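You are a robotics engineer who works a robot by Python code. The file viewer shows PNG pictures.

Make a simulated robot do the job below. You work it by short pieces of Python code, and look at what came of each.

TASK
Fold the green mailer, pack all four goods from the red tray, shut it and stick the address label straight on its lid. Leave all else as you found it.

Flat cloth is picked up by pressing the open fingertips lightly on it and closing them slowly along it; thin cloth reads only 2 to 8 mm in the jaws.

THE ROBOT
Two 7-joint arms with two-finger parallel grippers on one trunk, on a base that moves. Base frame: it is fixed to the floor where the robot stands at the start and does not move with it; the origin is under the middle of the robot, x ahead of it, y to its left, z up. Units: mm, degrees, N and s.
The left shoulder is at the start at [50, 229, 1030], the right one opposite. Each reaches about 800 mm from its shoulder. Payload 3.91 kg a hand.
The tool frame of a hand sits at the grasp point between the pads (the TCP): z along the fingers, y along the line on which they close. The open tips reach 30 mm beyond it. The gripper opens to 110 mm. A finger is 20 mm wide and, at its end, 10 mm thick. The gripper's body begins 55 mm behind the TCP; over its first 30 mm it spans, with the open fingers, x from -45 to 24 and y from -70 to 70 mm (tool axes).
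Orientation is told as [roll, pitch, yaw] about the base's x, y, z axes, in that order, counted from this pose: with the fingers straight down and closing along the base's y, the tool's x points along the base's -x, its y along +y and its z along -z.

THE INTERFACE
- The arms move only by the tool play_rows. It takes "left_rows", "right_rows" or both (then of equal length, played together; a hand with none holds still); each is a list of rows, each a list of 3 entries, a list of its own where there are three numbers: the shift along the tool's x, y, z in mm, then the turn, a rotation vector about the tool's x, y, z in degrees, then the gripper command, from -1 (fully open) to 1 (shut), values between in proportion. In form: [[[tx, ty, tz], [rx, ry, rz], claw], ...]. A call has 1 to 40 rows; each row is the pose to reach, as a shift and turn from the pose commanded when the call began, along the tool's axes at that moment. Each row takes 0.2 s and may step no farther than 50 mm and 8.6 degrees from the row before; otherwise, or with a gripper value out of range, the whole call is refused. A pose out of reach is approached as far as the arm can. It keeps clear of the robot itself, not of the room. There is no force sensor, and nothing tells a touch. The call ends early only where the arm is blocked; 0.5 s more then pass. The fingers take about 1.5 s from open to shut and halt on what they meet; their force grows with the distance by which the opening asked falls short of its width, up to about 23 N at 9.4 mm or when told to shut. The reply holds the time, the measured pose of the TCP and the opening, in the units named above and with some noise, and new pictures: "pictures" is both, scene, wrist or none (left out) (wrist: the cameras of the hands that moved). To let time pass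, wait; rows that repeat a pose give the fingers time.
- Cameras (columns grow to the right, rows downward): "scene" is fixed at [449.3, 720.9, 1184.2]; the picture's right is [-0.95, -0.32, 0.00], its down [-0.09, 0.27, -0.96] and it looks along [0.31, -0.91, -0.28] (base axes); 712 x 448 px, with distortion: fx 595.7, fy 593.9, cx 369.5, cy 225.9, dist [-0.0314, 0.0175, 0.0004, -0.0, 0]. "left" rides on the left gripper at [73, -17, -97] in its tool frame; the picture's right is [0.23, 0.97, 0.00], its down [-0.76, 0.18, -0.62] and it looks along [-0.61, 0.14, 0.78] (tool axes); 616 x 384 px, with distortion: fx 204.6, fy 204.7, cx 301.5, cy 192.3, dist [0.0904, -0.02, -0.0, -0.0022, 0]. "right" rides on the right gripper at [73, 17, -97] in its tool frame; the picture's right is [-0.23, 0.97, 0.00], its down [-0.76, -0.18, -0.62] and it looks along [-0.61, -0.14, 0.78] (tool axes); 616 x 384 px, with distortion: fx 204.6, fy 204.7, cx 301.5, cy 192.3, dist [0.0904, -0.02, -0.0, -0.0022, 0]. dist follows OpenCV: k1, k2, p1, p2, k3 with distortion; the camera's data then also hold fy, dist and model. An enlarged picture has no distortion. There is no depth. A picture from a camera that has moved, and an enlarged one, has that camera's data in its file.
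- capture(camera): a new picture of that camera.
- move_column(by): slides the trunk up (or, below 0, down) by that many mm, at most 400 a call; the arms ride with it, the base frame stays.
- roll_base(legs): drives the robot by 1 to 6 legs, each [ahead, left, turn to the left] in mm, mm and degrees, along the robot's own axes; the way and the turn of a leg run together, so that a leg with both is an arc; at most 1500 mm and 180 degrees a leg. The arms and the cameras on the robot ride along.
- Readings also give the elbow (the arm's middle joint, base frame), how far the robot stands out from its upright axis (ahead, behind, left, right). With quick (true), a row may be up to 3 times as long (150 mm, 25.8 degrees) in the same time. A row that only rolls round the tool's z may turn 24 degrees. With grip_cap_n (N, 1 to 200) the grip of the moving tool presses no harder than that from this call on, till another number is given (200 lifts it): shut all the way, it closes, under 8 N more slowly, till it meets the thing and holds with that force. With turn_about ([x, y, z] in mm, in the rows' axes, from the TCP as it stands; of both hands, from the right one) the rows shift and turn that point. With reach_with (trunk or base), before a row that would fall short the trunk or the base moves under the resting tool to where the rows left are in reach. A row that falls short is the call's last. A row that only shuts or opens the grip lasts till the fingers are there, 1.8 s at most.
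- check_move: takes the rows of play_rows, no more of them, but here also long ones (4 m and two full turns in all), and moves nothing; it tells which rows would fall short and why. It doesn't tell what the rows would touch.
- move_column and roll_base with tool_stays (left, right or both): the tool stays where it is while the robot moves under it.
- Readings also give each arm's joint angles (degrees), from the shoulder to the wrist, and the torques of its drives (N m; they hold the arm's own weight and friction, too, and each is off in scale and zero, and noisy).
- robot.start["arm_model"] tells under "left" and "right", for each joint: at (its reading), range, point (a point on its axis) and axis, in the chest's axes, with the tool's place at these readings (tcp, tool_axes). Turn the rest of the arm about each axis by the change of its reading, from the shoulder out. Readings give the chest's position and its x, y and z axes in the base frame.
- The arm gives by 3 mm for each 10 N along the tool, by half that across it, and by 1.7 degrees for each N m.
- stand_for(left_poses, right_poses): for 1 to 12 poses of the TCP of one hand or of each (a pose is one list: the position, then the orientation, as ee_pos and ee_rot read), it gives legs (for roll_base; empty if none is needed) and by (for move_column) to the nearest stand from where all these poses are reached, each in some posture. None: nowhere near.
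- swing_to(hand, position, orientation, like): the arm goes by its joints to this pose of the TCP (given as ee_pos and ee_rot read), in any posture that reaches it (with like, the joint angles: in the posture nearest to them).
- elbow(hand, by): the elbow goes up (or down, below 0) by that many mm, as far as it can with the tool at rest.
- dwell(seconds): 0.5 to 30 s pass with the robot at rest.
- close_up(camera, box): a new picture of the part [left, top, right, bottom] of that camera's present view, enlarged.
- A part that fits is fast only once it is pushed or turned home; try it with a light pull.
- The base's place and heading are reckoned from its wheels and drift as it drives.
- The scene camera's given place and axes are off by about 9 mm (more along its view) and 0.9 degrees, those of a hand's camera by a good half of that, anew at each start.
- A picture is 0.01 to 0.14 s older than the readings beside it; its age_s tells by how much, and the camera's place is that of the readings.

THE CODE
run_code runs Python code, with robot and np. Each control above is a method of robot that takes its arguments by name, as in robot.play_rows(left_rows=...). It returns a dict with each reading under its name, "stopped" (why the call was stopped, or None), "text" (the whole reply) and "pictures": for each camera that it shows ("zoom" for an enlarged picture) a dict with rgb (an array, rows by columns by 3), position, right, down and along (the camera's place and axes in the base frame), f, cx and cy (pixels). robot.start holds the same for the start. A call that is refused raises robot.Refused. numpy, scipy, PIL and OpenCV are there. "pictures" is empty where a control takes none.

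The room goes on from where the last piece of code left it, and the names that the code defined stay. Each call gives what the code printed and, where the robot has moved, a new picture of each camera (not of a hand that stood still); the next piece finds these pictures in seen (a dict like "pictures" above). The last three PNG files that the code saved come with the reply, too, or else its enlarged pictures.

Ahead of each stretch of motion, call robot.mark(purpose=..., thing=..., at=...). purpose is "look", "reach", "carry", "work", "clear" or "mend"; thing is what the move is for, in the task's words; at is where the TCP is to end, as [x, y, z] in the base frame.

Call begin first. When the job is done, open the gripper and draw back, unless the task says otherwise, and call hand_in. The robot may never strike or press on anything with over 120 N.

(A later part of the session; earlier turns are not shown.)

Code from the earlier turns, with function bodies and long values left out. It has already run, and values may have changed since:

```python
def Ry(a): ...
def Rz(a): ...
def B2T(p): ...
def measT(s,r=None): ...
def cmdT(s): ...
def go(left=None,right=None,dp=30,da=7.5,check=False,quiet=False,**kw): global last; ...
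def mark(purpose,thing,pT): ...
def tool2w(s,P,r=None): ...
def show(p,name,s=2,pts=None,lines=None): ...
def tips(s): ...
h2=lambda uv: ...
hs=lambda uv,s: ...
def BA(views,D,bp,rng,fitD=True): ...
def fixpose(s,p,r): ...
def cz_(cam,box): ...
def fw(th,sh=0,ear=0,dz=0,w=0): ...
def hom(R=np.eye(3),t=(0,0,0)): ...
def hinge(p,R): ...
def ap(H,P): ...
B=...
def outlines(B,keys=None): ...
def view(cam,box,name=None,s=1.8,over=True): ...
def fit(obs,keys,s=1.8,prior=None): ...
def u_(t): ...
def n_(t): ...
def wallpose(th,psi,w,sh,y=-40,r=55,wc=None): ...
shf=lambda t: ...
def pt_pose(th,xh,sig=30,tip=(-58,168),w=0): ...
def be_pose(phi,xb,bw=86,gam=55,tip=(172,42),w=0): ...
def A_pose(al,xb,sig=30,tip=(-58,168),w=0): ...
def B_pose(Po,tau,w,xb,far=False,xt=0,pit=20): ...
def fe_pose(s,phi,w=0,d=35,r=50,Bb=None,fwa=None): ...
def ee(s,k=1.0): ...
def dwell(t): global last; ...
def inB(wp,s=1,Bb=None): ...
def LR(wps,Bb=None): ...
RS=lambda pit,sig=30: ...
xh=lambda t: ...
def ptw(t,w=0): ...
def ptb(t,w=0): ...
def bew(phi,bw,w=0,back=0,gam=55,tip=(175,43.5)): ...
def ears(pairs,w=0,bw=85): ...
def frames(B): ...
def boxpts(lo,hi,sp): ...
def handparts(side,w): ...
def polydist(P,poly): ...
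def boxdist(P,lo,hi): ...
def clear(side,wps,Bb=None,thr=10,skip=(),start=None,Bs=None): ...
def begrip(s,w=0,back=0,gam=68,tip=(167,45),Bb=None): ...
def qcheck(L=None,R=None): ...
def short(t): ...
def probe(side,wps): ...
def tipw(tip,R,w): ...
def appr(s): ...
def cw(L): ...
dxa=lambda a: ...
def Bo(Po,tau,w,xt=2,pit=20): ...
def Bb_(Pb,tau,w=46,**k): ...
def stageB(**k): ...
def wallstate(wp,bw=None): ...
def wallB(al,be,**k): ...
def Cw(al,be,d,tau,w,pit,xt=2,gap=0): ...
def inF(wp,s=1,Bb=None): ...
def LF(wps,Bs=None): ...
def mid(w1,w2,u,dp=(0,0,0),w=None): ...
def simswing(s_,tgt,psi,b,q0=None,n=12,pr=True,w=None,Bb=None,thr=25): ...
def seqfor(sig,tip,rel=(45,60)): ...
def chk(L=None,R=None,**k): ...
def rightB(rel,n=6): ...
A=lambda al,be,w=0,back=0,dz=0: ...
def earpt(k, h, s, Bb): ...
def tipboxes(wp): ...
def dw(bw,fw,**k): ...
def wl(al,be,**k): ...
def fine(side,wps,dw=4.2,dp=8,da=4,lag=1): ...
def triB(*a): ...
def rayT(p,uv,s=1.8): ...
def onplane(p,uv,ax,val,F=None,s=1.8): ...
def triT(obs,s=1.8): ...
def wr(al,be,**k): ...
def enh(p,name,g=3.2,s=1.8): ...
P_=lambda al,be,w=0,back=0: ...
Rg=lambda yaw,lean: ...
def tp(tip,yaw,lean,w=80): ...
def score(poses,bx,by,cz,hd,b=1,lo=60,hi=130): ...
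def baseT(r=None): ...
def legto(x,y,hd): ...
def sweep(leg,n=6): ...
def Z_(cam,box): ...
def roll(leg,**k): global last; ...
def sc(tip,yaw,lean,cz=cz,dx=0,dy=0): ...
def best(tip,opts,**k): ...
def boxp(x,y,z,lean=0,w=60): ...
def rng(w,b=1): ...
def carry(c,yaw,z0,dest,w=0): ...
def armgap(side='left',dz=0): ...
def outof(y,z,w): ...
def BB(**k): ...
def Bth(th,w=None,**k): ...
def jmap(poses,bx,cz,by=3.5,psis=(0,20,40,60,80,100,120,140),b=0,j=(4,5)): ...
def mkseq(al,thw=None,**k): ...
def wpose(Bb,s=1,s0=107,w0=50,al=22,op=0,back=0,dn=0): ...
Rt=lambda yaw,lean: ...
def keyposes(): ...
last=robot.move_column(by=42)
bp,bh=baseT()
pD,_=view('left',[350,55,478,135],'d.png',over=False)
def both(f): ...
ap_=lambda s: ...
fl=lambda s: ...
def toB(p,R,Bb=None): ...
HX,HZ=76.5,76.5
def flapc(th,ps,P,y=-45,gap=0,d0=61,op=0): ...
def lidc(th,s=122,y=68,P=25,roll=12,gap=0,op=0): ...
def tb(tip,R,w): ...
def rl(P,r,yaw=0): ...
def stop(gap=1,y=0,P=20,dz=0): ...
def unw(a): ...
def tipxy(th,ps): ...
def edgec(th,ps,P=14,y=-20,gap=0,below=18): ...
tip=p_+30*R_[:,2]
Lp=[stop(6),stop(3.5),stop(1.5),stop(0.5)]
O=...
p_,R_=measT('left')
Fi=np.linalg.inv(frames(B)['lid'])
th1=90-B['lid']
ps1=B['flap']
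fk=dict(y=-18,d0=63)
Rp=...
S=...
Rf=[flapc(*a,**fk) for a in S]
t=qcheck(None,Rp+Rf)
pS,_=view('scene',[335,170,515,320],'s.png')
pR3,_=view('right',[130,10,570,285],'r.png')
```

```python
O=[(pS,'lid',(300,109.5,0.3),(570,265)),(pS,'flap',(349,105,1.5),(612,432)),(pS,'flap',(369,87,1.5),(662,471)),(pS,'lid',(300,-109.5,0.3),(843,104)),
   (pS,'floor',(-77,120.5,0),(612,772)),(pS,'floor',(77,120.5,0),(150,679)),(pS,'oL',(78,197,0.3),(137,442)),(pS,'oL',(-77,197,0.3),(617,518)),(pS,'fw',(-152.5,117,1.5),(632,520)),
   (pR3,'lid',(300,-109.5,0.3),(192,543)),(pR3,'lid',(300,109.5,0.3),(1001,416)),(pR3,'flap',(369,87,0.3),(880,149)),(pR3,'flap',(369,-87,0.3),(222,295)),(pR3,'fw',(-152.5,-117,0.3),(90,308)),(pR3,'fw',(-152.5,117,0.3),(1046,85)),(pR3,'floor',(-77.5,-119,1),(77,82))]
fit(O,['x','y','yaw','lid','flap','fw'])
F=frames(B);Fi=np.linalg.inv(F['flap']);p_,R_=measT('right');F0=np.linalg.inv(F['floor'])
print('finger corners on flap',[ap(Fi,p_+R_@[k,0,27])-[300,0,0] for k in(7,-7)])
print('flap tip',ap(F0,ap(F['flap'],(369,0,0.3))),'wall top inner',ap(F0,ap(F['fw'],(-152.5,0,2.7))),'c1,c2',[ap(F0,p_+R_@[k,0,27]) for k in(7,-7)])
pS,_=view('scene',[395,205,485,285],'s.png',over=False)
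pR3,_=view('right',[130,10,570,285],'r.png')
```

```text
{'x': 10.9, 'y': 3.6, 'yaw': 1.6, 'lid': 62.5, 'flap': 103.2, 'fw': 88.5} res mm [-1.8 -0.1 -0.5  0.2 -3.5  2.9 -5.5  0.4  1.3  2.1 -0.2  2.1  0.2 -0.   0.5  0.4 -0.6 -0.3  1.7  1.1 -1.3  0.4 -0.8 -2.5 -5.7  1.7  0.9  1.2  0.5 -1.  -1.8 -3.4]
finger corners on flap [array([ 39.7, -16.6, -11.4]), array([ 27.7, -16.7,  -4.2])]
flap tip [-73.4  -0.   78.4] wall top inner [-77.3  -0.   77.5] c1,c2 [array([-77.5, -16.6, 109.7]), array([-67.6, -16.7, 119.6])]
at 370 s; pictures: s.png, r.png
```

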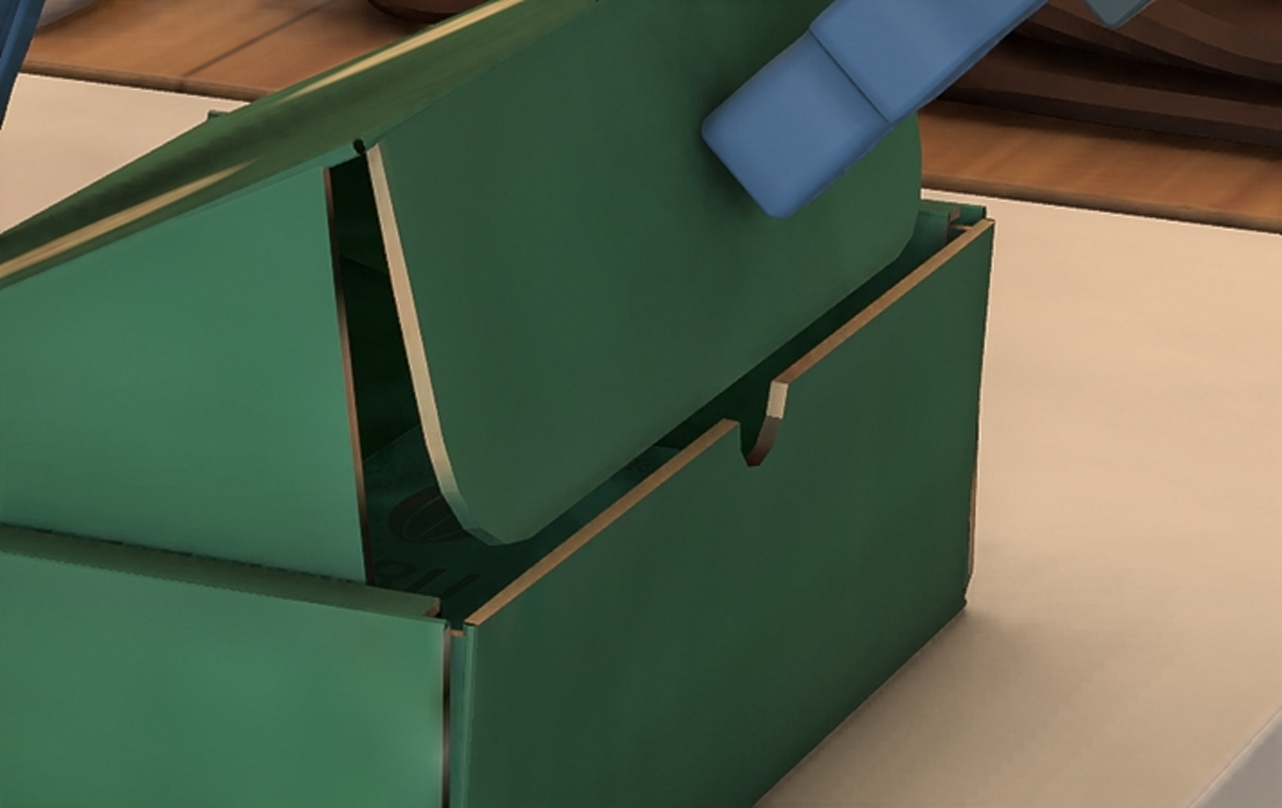

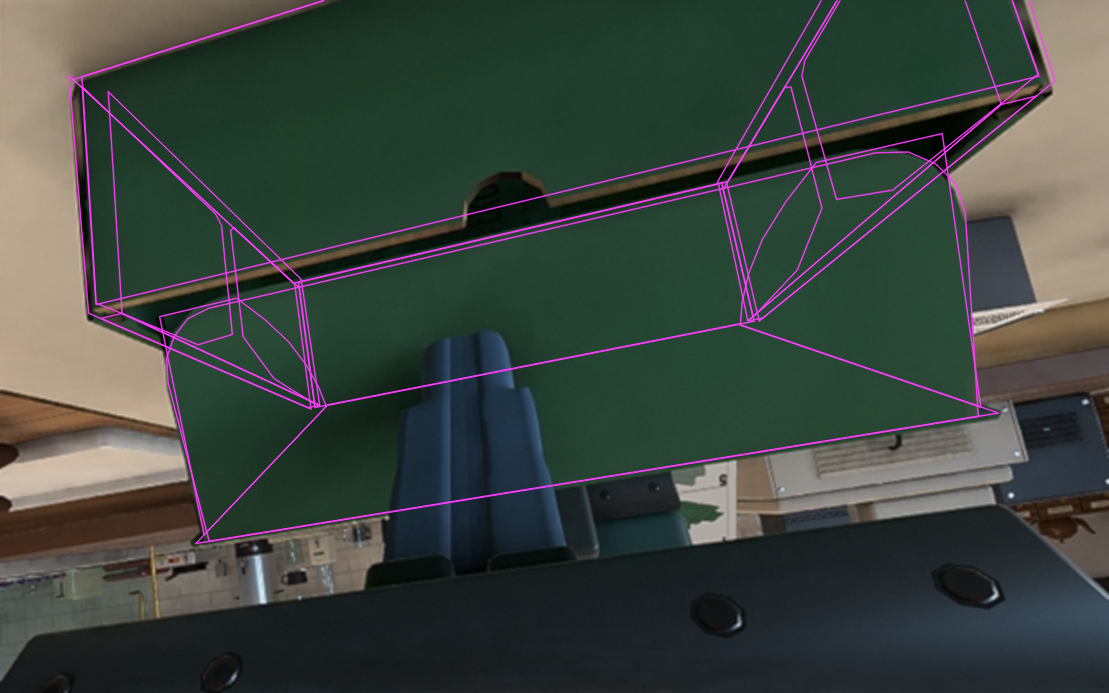

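```python
H=ap(F['floor'],(HX,0,HZ));Q=Rz(B['yaw'])
pc,Rc=cmdT('right');c2=pc+Rc@[-7,0,27]
Rw=[]
for dth,inw in ((0,1.3),(2,1.8),(4.5,1.5),(7,0.7),(9.3,0)):
    v=Q.T@(c2-H);v=Ry(-dth)@(v+[inw,0,0]);c=H+Q@v
    R_=Ry(dth*0.4)@Rc;Rw.append((c-R_@[-7,0,27],R_,0));print(c,R_[:,2])
mark('work','tuck flap, down into the box',Rw[-1][0])
go(None,Rw)
B['lid']+=9.3
pS,_=view('scene',[335,170,515,320],'s.png')
pR3,_=view('right',[130,10,570,285],'r.png',over=False)
```

```text
[-53.5 -16.  118.2] [ 0.7  0.  -0.7]
[-54.3 -16.  113.3] [ 0.7  0.  -0.7]
[-56.1 -16.1 107. ] [ 0.7  0.  -0.7]
[-58.1 -16.1 100.6] [ 0.7  0.  -0.7]
[-59.6 -16.2  94.6] [ 0.7  0.  -0.8]
NOTE ["right joints allow a turn about the tool's z of: [130.0, -310.0]"]
left T [90.2  4.4 98.2] err [ 1.1 -0.4  2.6] rot [ 0.2 -0.5 -0.1] gap 0.2 q [  85.   -4. -120.   48.   87.  -53. -120.]
right T [-85.9 -15.8 110.6] err [-3.2  0.9  0.3] rot [ 0.1 -0.   0.3] gap 0.1 q [  75.   18. -111.  111.   25.  -81.  107.]
t 371.6 chest [-526.1    5.9  434.2] stopped None
at 372 s; pictures: scene, right, s.png, r.png
```

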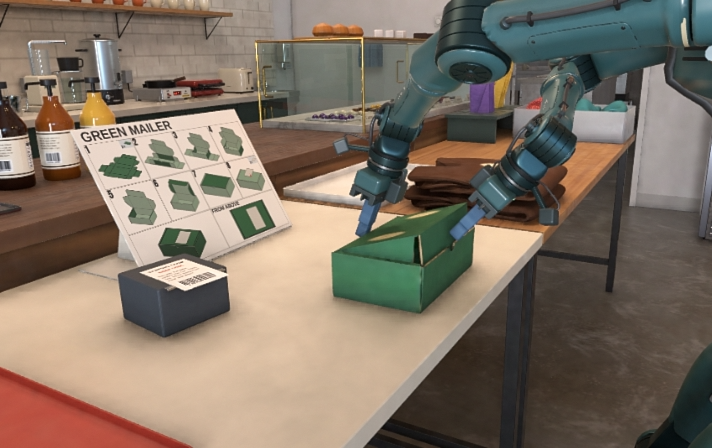

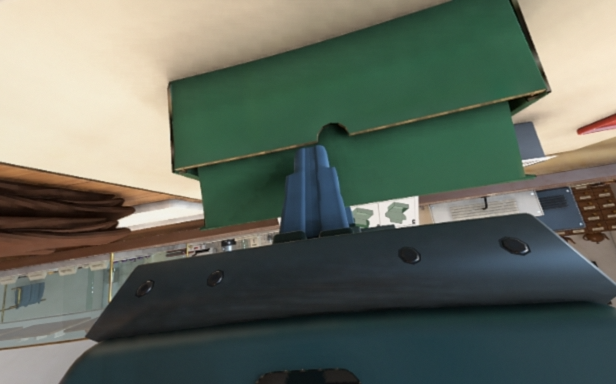

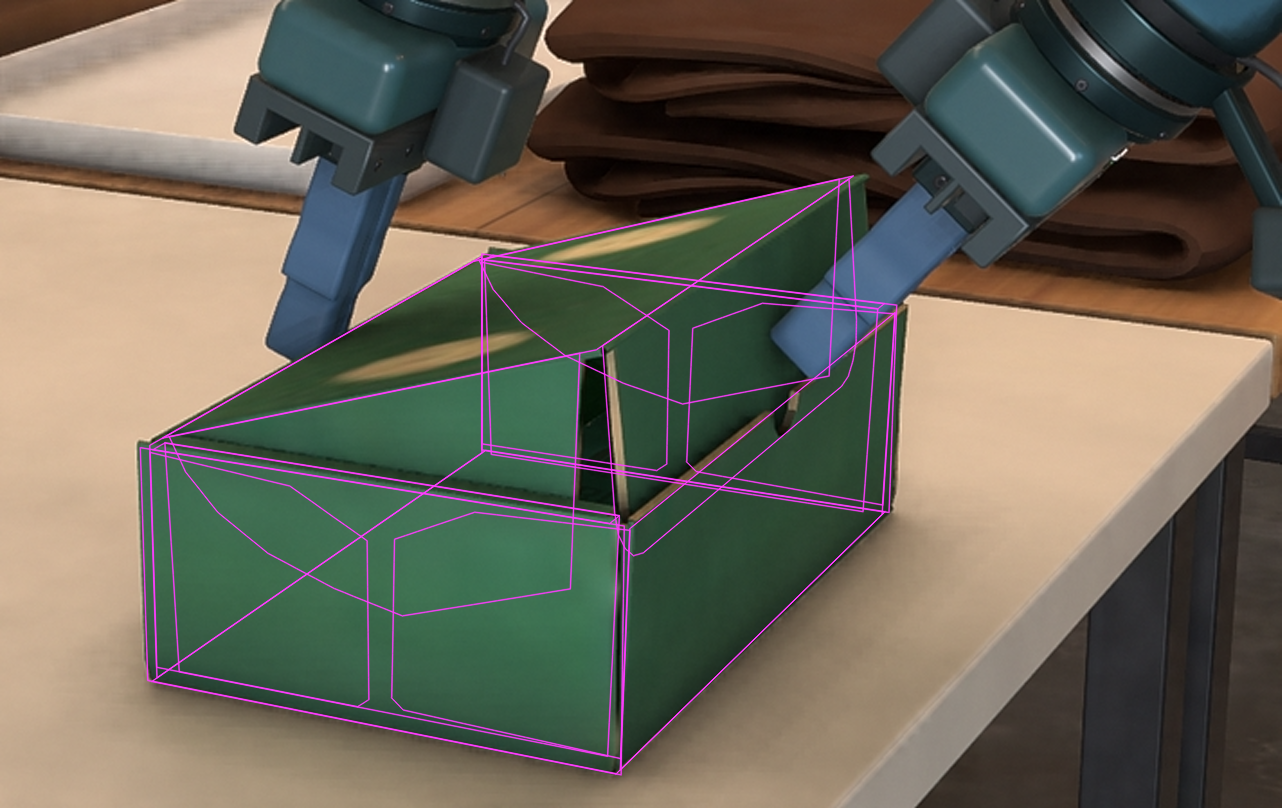

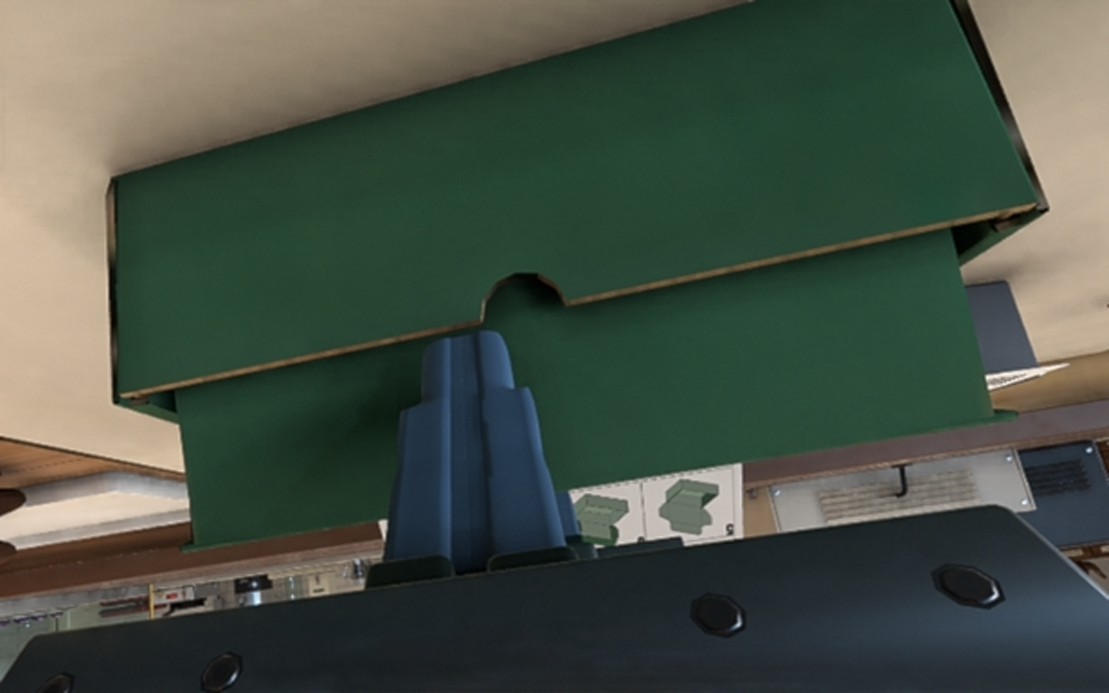

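```python
def lidp(th,s=118,y=50,P=16,gap=0,op=0):
    t=np.radians(th);R=Rg(0,P);n=np.array([np.sin(t),0,np.cos(t)])
    cs=np.array([[a,0,27.] for a in(-7,7)])@R.T;c=cs[np.argmin(cs@n)]
    return (*toB(np.array([HX-s*np.cos(t),y,HZ+s*np.sin(t)])+n*(1.25+3+gap)-c,R),op)
pl,Rl=cmdT('left')
Bs_=BB(x=B['x']+4)
Lp=[(pl+[8,0,2],Rl,0),(pl+[6,4,28],Rl,0),lidp(18.5,45,28,18,gap=24),lidp(18.5,95,48,16,gap=16),lidp(18.5,112,50,16,gap=5)]
t=qcheck(Lp+[lidp(t_,112) for t_ in(15,10,5,0)]);print(t);clear('left',Lp,thr=12,Bb=Bs_)
pr,Rr=measT('right');XR=np.concatenate(list(handparts('right',0).values()))@Rr.T+pr
from scipy.spatial import cKDTree
for w in Lp[-2:]+[lidp(10,112),lidp(0,112)]:
    XL=np.concatenate(list(handparts('left',0).values()))@w[1].T+w[0];print('hand gap',cKDTree(XR).query(XL)[0].min().round())
```

```text
every row is in reach
left clear: {('f+', 'bw'): (0.0, 0.5), ('f+', 'lid'): (0.0, 0.5), ('f-', 'bw'): (0.0, 0.5), ('f-', 'lid'): (0.0, 0.5)}
hand gap 39.0
hand gap 19.0
hand gap 8.0
hand gap 4.0
at 372 s; pictures: scene
```

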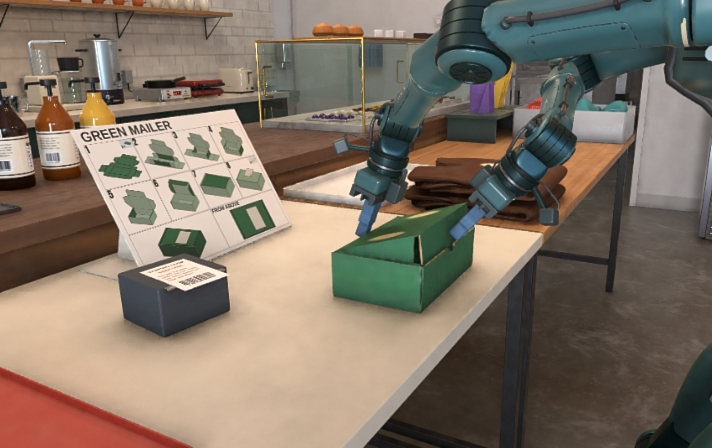

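```python
Lp=Lp[:3]+[lidp(18.5,95,48,13,gap=16),lidp(18.5,114,50,12,gap=5)]
mark('reach','top of the lid',Lp[-1][0])
go(Lp,dp=18,da=6,quiet=True)
pr,Rr=cmdT('right')
Lq=[lidp(t_,114,50,12) for t_ in(17.5,14,10,6,3,0)]
Rq=[(pr+np.array(d,float),Rr,0) for d in([-3,0,0],[-12,-2,3],[-24,-10,9],[-34,-24,16],[-40,-40,22],[-43,-54,26])]
t=qcheck(Lq,Rq);print(t);assert 'every row' in t
mark('work','lid, pressed shut',Lq[-1][0])
go(Lq,Rq)
B['lid']=88;B['flap']=88
pS,_=view('scene',[320,190,510,325],'s.png',over=False)
pR3,_=view('right',[170,10,610,285],'r.png',over=False)
pL3,_=view('left',[60,0,560,312],'l.png',over=False)
```

```text
NOTE ["left joints allow a turn about the tool's z of: [60.0, -270.0]"]
every row is in reach
NOTE ["left joints allow a turn about the tool's z of: [70.0, -280.0]", "right joints allow a turn about the tool's z of: [140.0, -320.0]"]
left T [-25.2  52.1 107.2] err [ 1.5 -0.4 -1.4] rot [ 0.2 -0.2 -0.1] gap 0.2 q [  96.   12. -124.   87.   84.  -56. -100.]
right T [-124.3  -70.5  136. ] err [ 1.4  0.2 -0.3] rot [ 0. -0.  0.] gap 0.1 q [  79.   29. -113.  126.   24.  -86.  109.]
t 375.9 chest [-526.4    5.1  430.8] stopped None
at 376 s; pictures: scene, right, left, s.png, r.png, l.png
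```

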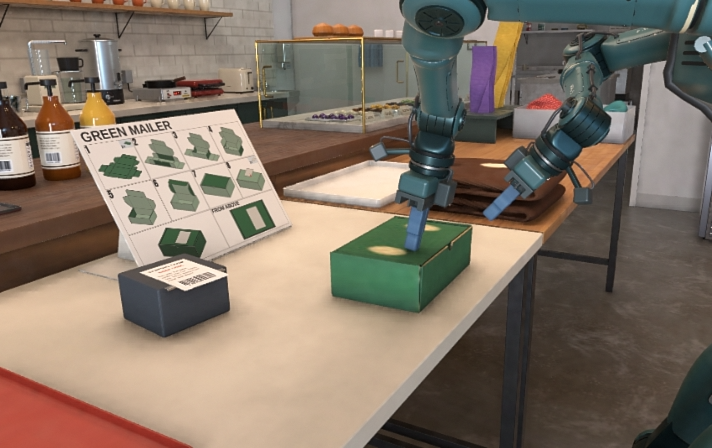

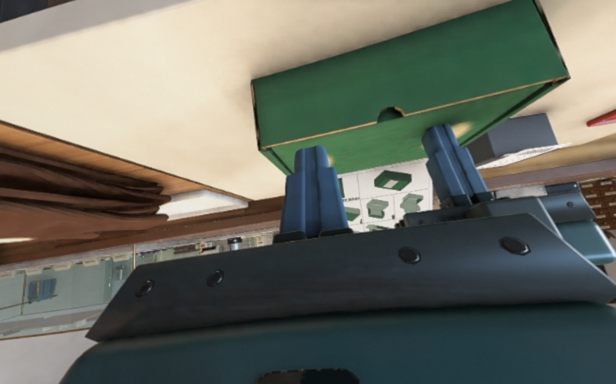

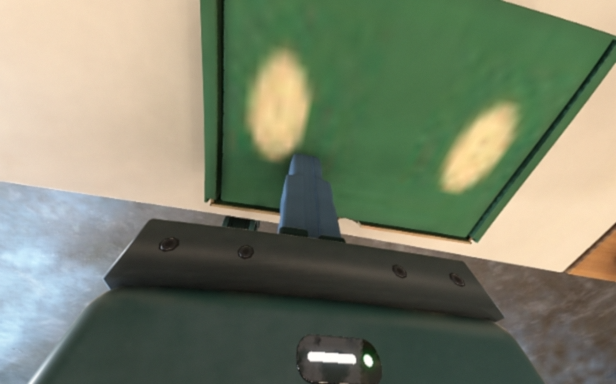

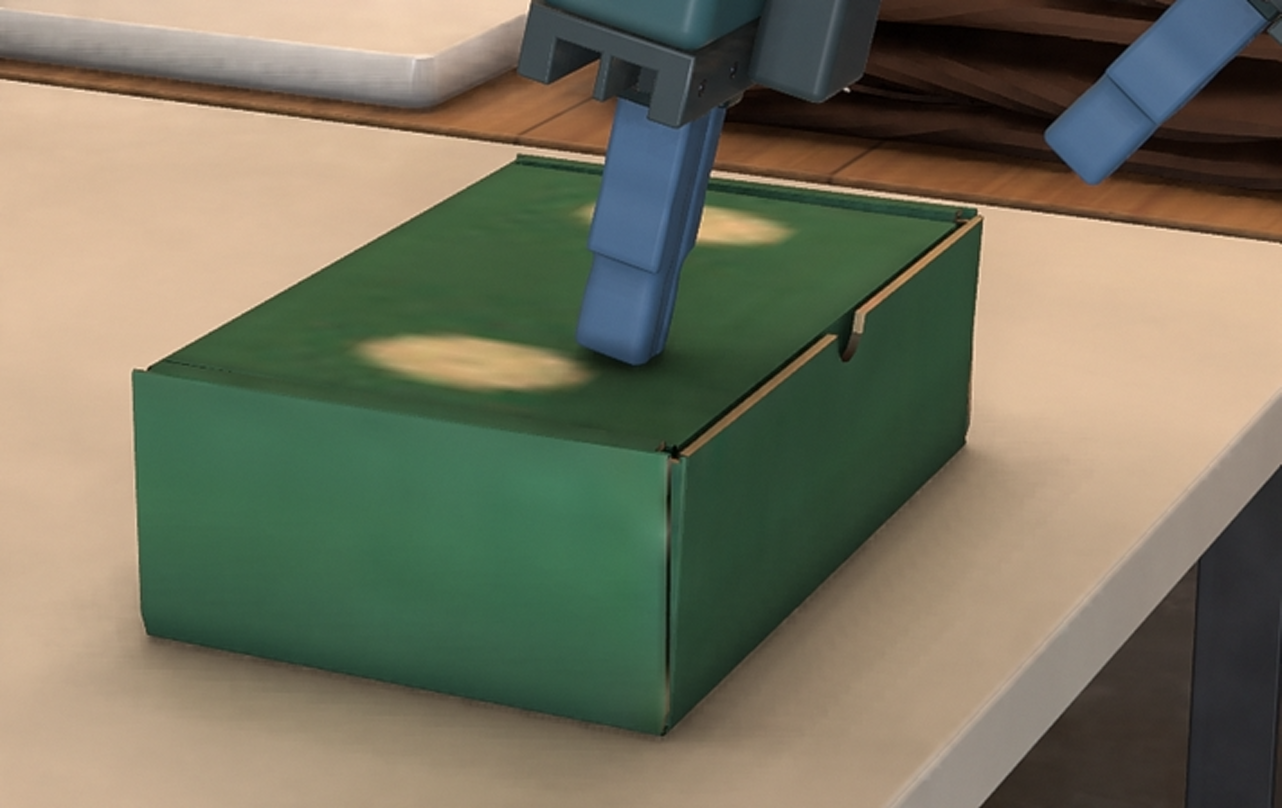

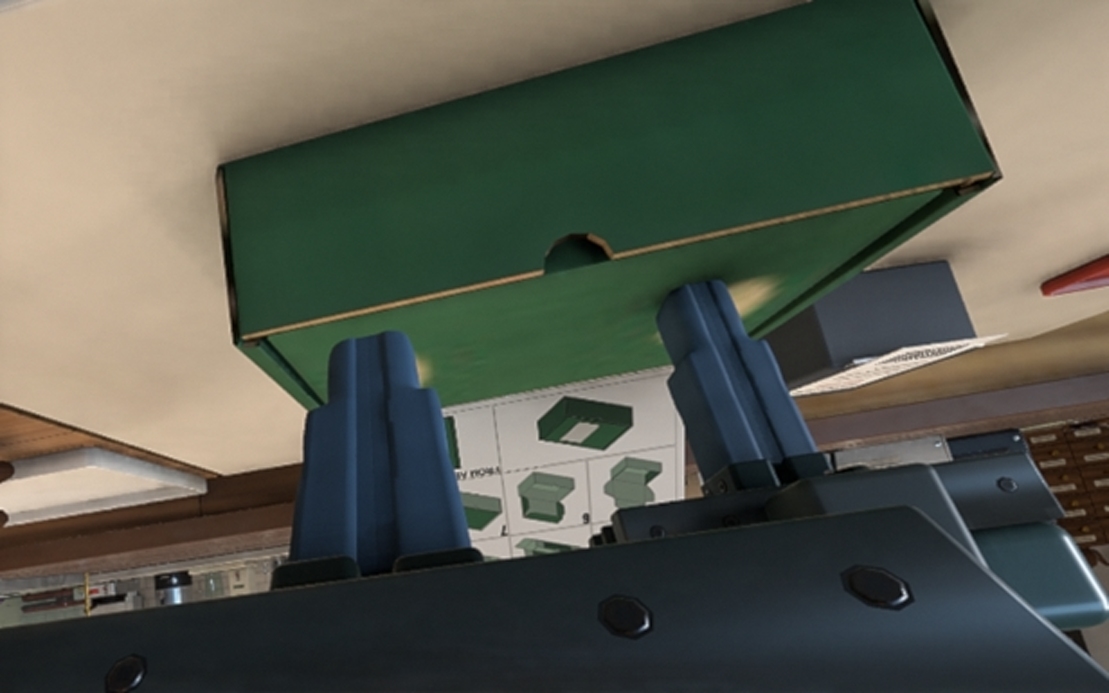

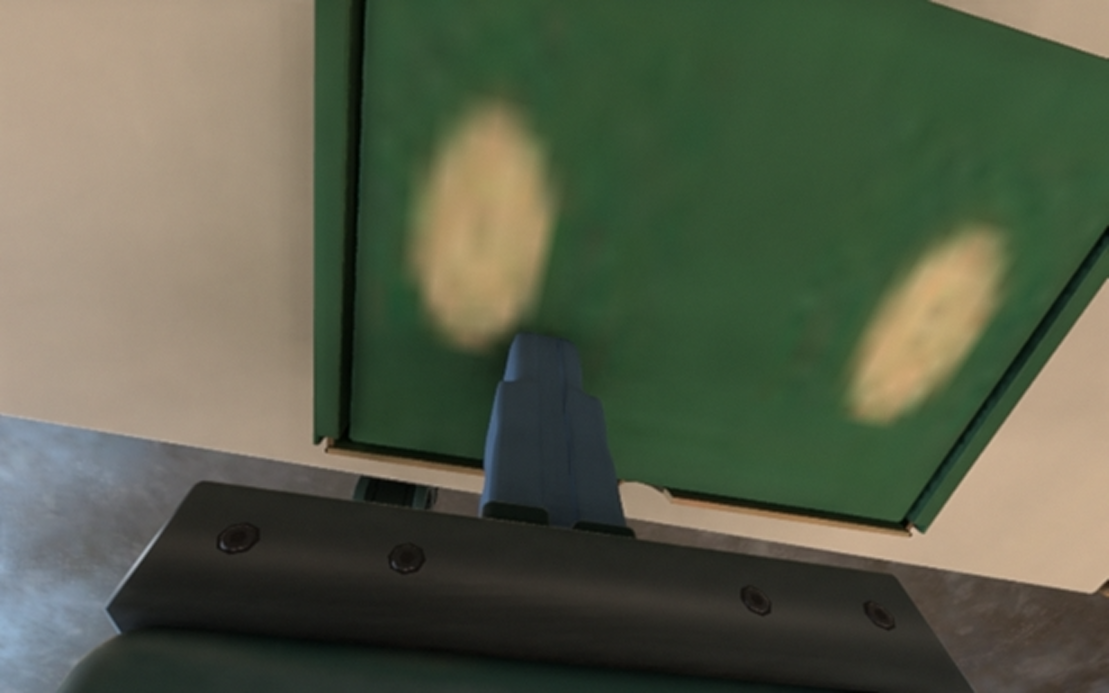

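```python
Pl=np.array([onplane(pD,u,2,74.7) for u in [(729,310),(294,319),(242,598),(571,605)]])
ln=(Pl[0]+Pl[1])/2;lf=(Pl[2]+Pl[3])/2;lyaw=np.degrees(np.arctan2(*(lf-ln)[[1,0]]));print(ln,lf,lyaw)
def RL(yaw,P,r=-90): return Rg(yaw,P)@Rz(r)
def labp(d,dz=0,P=84,w=30,r=-90):
    u=Rz(lyaw)@[1,0,0];return tipw(ln+u*d+[0,0,dz],RL(lyaw,P,r),w)
for r in(-90,90):
    print(r);jmap([('pre',labp(-45,25,78,r=r)),('grip',labp(17,r=r)),('pull',labp(-80,25,r=r)),('mid',tipw((-20,160,115),RL(-3,82,r),0)),('box',tipw((-30,0,90),RL(1.5,82,r),0))],bp[0]+3,432,by=6,psis=(60,80,100,120,140),j=(5,6))
pl,Rl=cmdT('left')
Lp=[(pl+[0,0,22],Rl,30),tipw((0,130,135),Rg(-2,28)@Rz(-18),30),tipw((55,240,135),Rg(-6,54)@Rz(-52),30),tipw((105,305,115),Rg(-9,74)@Rz(-82),30),labp(-45,22,80)]
print(qcheck(Lp+[labp(-20,3),labp(17)]));clear('left',Lp+[labp(-20,3),labp(17)],thr=25)
```

```text
[175.9 310.9  74.7] [291.3 293.4  74.7] -8.650321918307291
-90
   pre  -12/  10#  -22/  37#  -32/  52#  -42/  65#  -52/  77.  q4 77
  grip  -17/  81#  -25/  75#  -33/  77#  -41/  81#  -48/  88+  q4 48
  pull  -16/  41#  -29/  49#  -41/  57#  -53/  66#  -63/  76.  q4 81
   mid  -53/   0#  -66/  12#  -78/  25#  -87/  38#  -95/  53.  q4 111
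   box  -75/   1#  -86/  11#  -94/  22#  -99/  36# -101/  51+  q4 91
90
   pre  -12/-169+  -22/-142#  -32/-127#  -42/-114#  -52/-102.  q4 77
  grip  -17/ -98#  -25/-104#  -33/-102#  -41/ -98#  -48/ -91+  q4 48
  pull  -16/-138#  -29/-130#  -41/-122#  -53/-113#  -63/-103.  q4 81
   mid  -53/-179.  -66/-167+  -78/-154#  -87/-141#  -95/-126.  q4 111
   box  -75/-178.  -86/-168+  -94/-157#  -99/-143# -101/-128+  q4 91
every row is in reach
left clear: {('f+', 'lid'): (0.0, 0.2), ('f-', 'lid'): (0.0, 0.2), ('body', 'table'): (14.0, 7.0), ('f-', 'disp'): (0.0, 6.88), ('f+', 'disp'): (14.6, 7.0)}
at 376 s; pictures: scene
```

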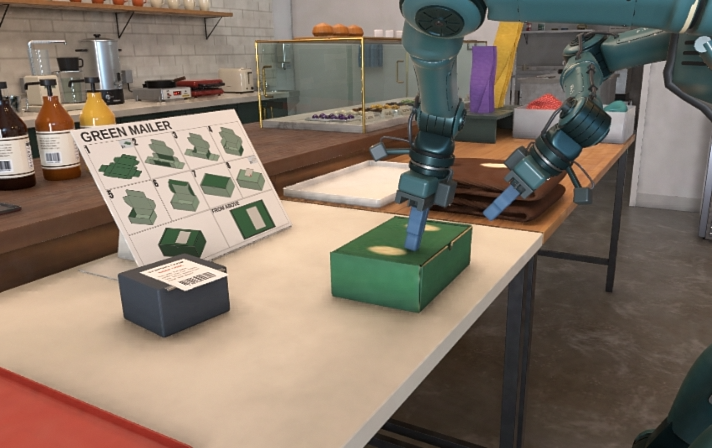

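```python
mark('work','lid, pressed home',pl+[0,0,-2.5])
go([(pl+[0,0,-2.5],Rl,0,3)],quiet=False)
mark('reach','address label on the dispenser',labp(17)[0])
go(Lp,dp=30,da=7.3)
pS,_=view('scene',[320,190,510,325],'s.png',over=False)
pR3,_=view('right',[170,10,610,285],'r.png',over=False)
pL3,_=view('left',[180,60,420,210],'l.png',over=False)
```

```text
NOTE ["left joints allow a turn about the tool's z of: [70.0, -280.0]"]
left T [-26.5  53.  106.2] err [0.2 0.5 0.1] rot [ 0.1 -0.1 -0.1] gap 0.2 q [  95.   12. -124.   87.   84.  -55. -100.]
right T [-124.3  -70.   135.7] err [ 1.4  0.6 -0.6] rot [-0.1 -0.  -0. ] gap 0.1 q [  79.   29. -113.  126.   24.  -86.  109.]
t 376.7 chest [-526.4    5.1  430.9] stopped None
NOTE ["left joints allow a turn about the tool's z of: [240.0, -350.0]"]
left T [102.8 323.6  99.9] err [ 0.6  1.4 -2. ] rot [-0.1 -0.2 -0.2] gap 30.3 q [ 45.  50. -78.  75. -65. -26.  49.]
right T [-124.2  -69.9  135.6] err [ 1.5  0.7 -0.7] rot [-0.1 -0.  -0. ] gap 0.1 q [  79.   29. -113.  126.   24.  -86.  110.]
t 380.6 chest [-525.8    7.6  432.5] stopped None
at 381 s; pictures: scene, left, s.png, r.png, l.png
```

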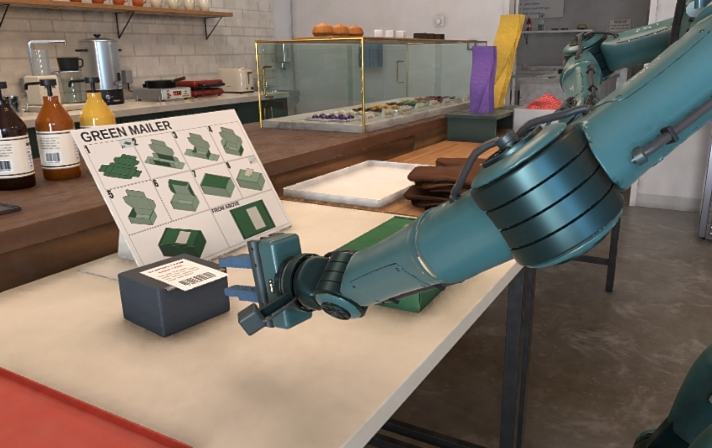

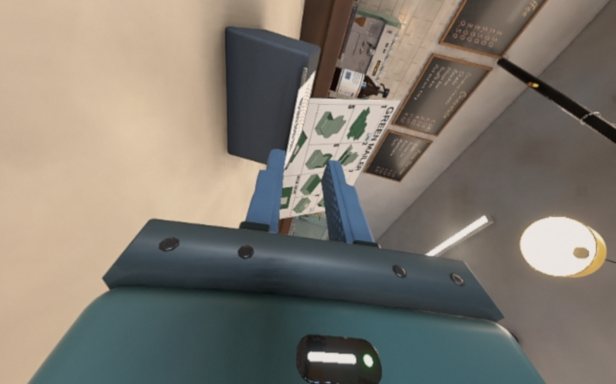

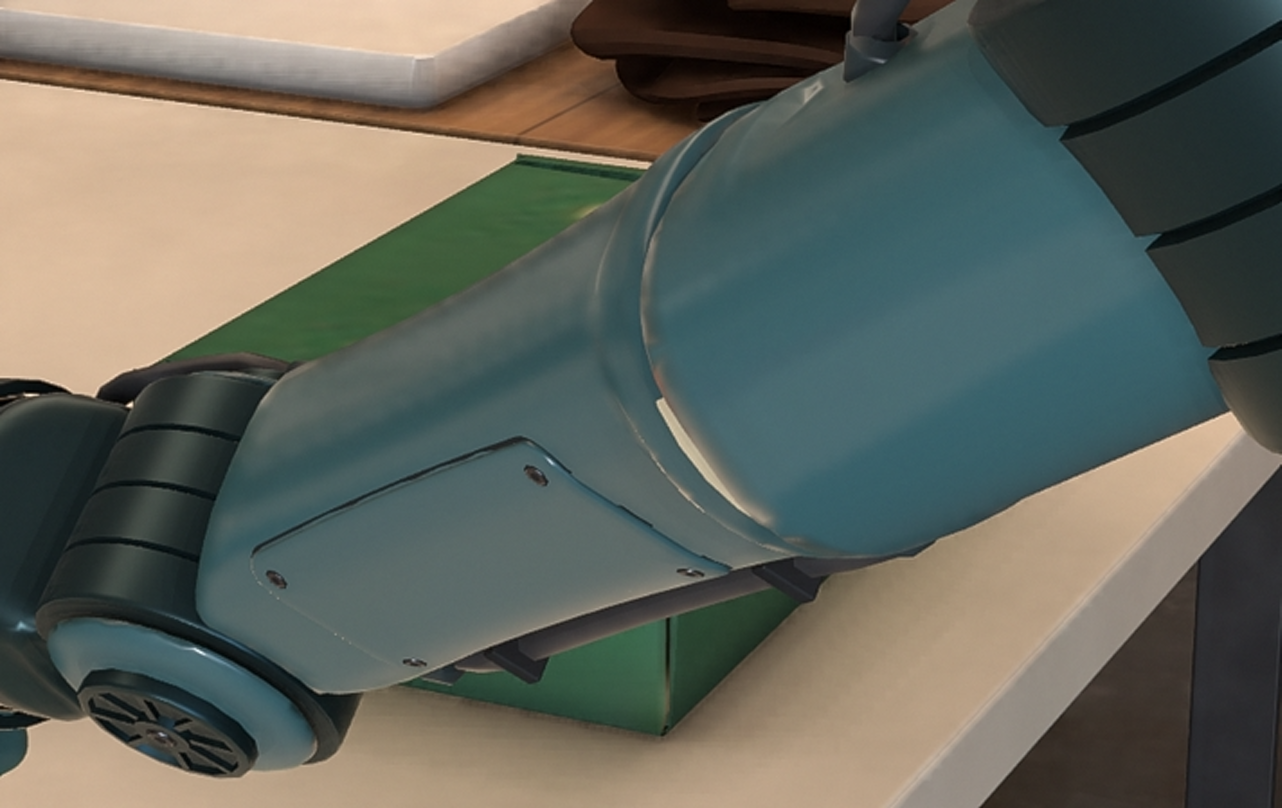

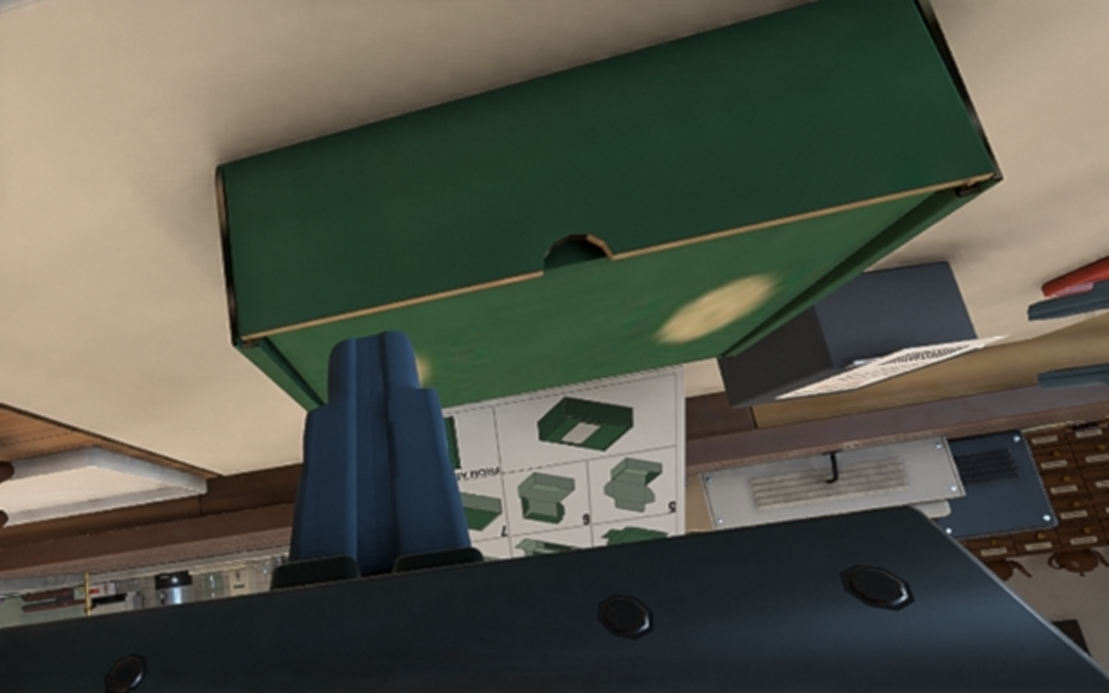

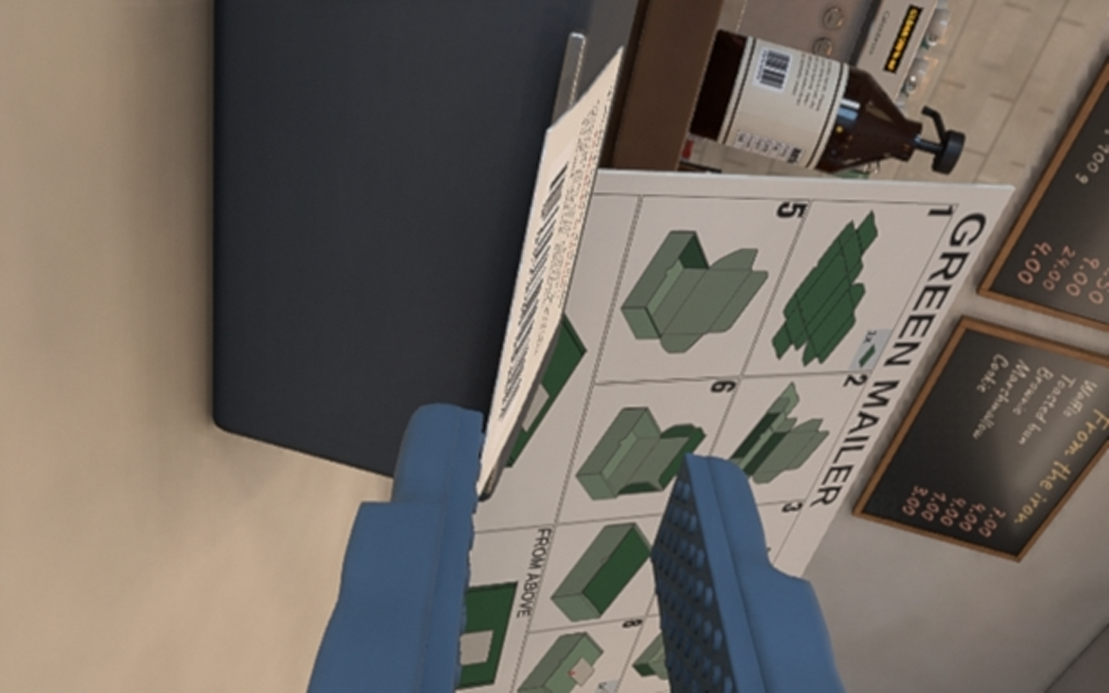

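```python
for n,a,b in [('nl',(548,130),(729,310)),('fl',(624,46),(571,605)),('nr',(477,503),(294,319)),('bar',(572,34),(755,381)),('dispFL bottom',None,None)]:
    if a: print(n,triT([(pL3,a),(pD,b)]))
print(triT([(pL3,(548,130)),(pR3,(1004,336))]),triT([(pL3,(477,503)),(pR3,(898,347))]))
print(B2T(pL3['position']),B2T(last['left_elbow']))
pS,_=view('scene',[110,230,300,345],'s.png',over=False)
```

```text
nl (array([184.4, 349.3,  73.7]), [0.8, 0.8])
fl (array([296.6, 331.6,  75.4]), [0.4, 0.4])
nr (array([171.8, 273.7,  74.6]), [1.0, 1.0])
bar (array([210.9, 357. ,  71.9]), [0.2, 0.2])
(array([184.2, 350. ,  74.1]), [0.2, 0.2]) (array([171.7, 274.4,  73.5]), [1.8, 1.8])
[ 13.3 417.2  96.3] [-318.2  461.2  279.3]
at 381 s; pictures: s.png
```

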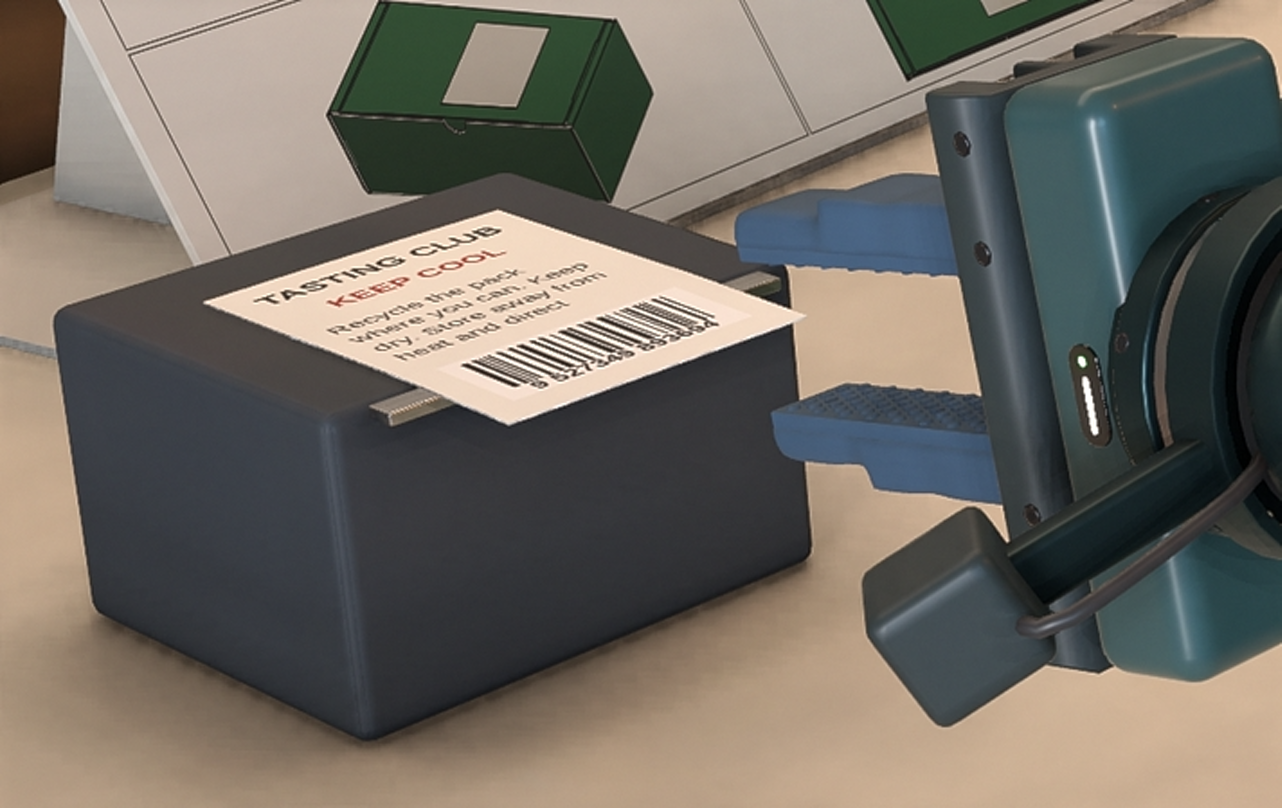

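```python
ln=np.array([178,311.8,73.8]);lyaw=-9.25
Lp=[labp(-22,5,84,26),labp(-4,0.5,85,22),labp(17,0,85,16)]
go(Lp,dp=11,da=3)
pL3,_=view('left',[220,90,400,202],'l.png',over=False)
pS,_=view('scene',[130,240,270,328],'s.png',over=False)
```

```text
NOTE ["left joints allow a turn about the tool's z of: [280.0, -90.0]"]
left T [163.6 314.3  76.9] err [-1.7  0.4  0.5] rot [0.1 0.2 0.2] gap 15.8 q [ 50.  34. -82.  46. -92. -28.  79.]
right T [-124.7  -69.   136.4] err [1.  1.6 0.1] rot [-0.1 -0.  -0. ] gap 0.1 q [  79.   29. -113.  126.   24.  -86.  110.]
t 382.5 chest [-525.8    7.7  432.5] stopped None
at 382 s; pictures: scene, left, l.png, s.png
```

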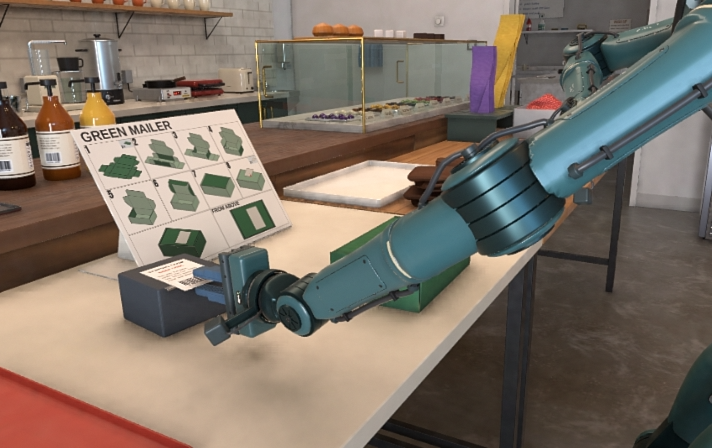

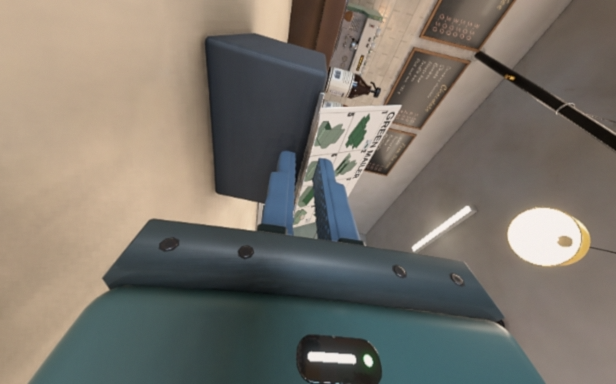

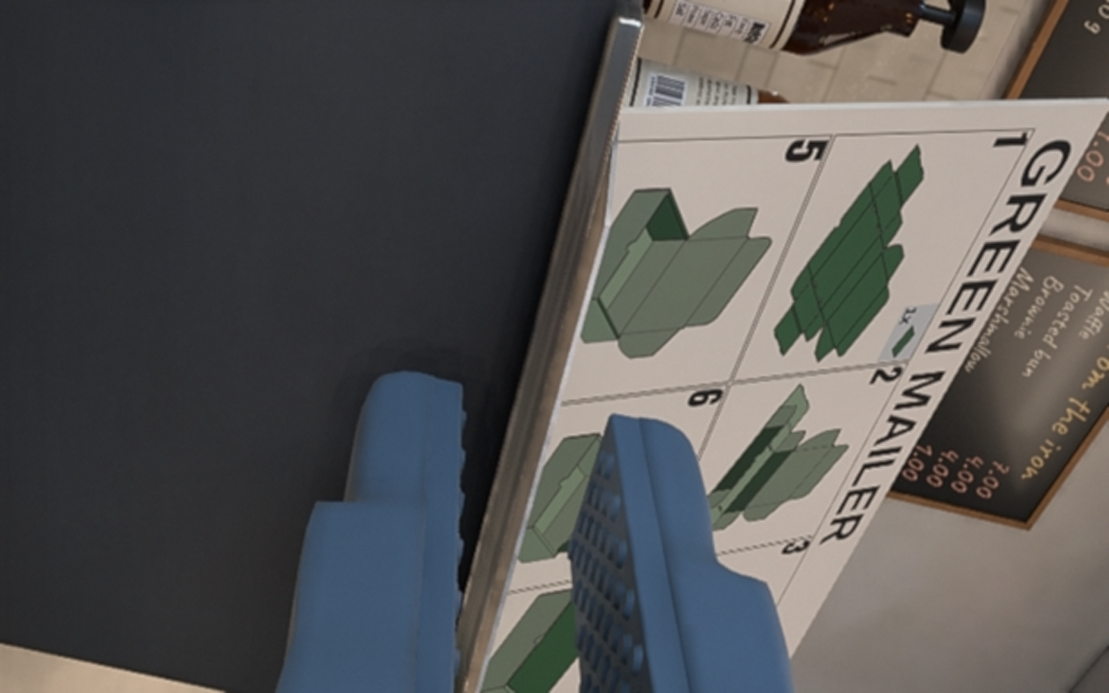

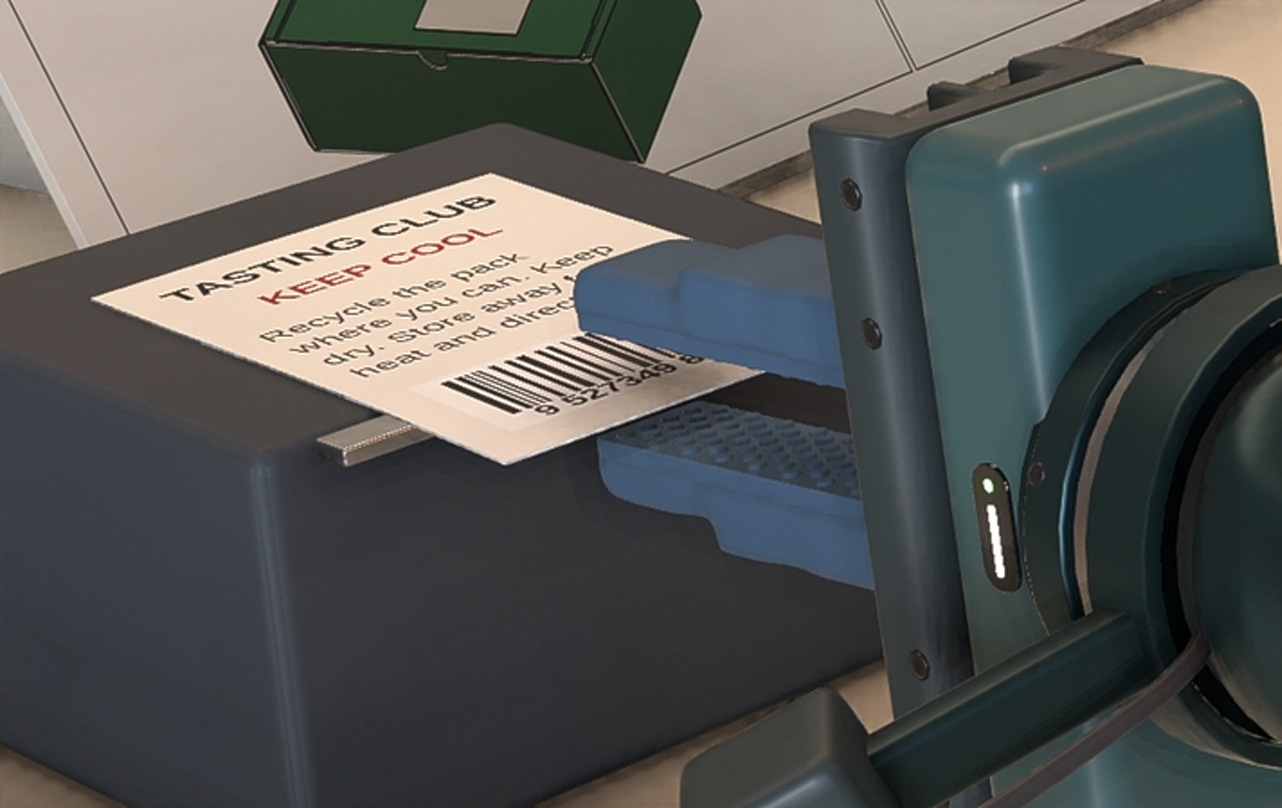

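```python
w=labp(19,1.8,85,10)
go([w,(w[0],w[1],0)],grip_cap_n=20)
pL3,_=view('left',[220,90,400,202],'l.png',over=False)
pS,_=view('scene',[130,240,270,328],'s.png',over=False)
print(last['left_joint torques'])
```

```text
NOTE ["left joints allow a turn about the tool's z of: [280.0, -90.0]"]
left T [168.3 314.4  78.9] err [1.1 0.9 0.7] rot [0.  0.2 0.2] gap 0.3 q [ 50.  34. -82.  46. -92. -28.  79.]
right T [-124.5  -69.2  136.3] err [1.2 1.5 0. ] rot [-0.1 -0.  -0. ] gap 0.1 q [  79.   29. -113.  126.   24.  -86.  110.]
t 383.7 chest [-525.6    7.6  432.5] stopped None
[11.11, 4.15, 3.57, 2.34, -0.06, -0.83, -0.11]
at 384 s; pictures: scene, left, l.png, s.png
```

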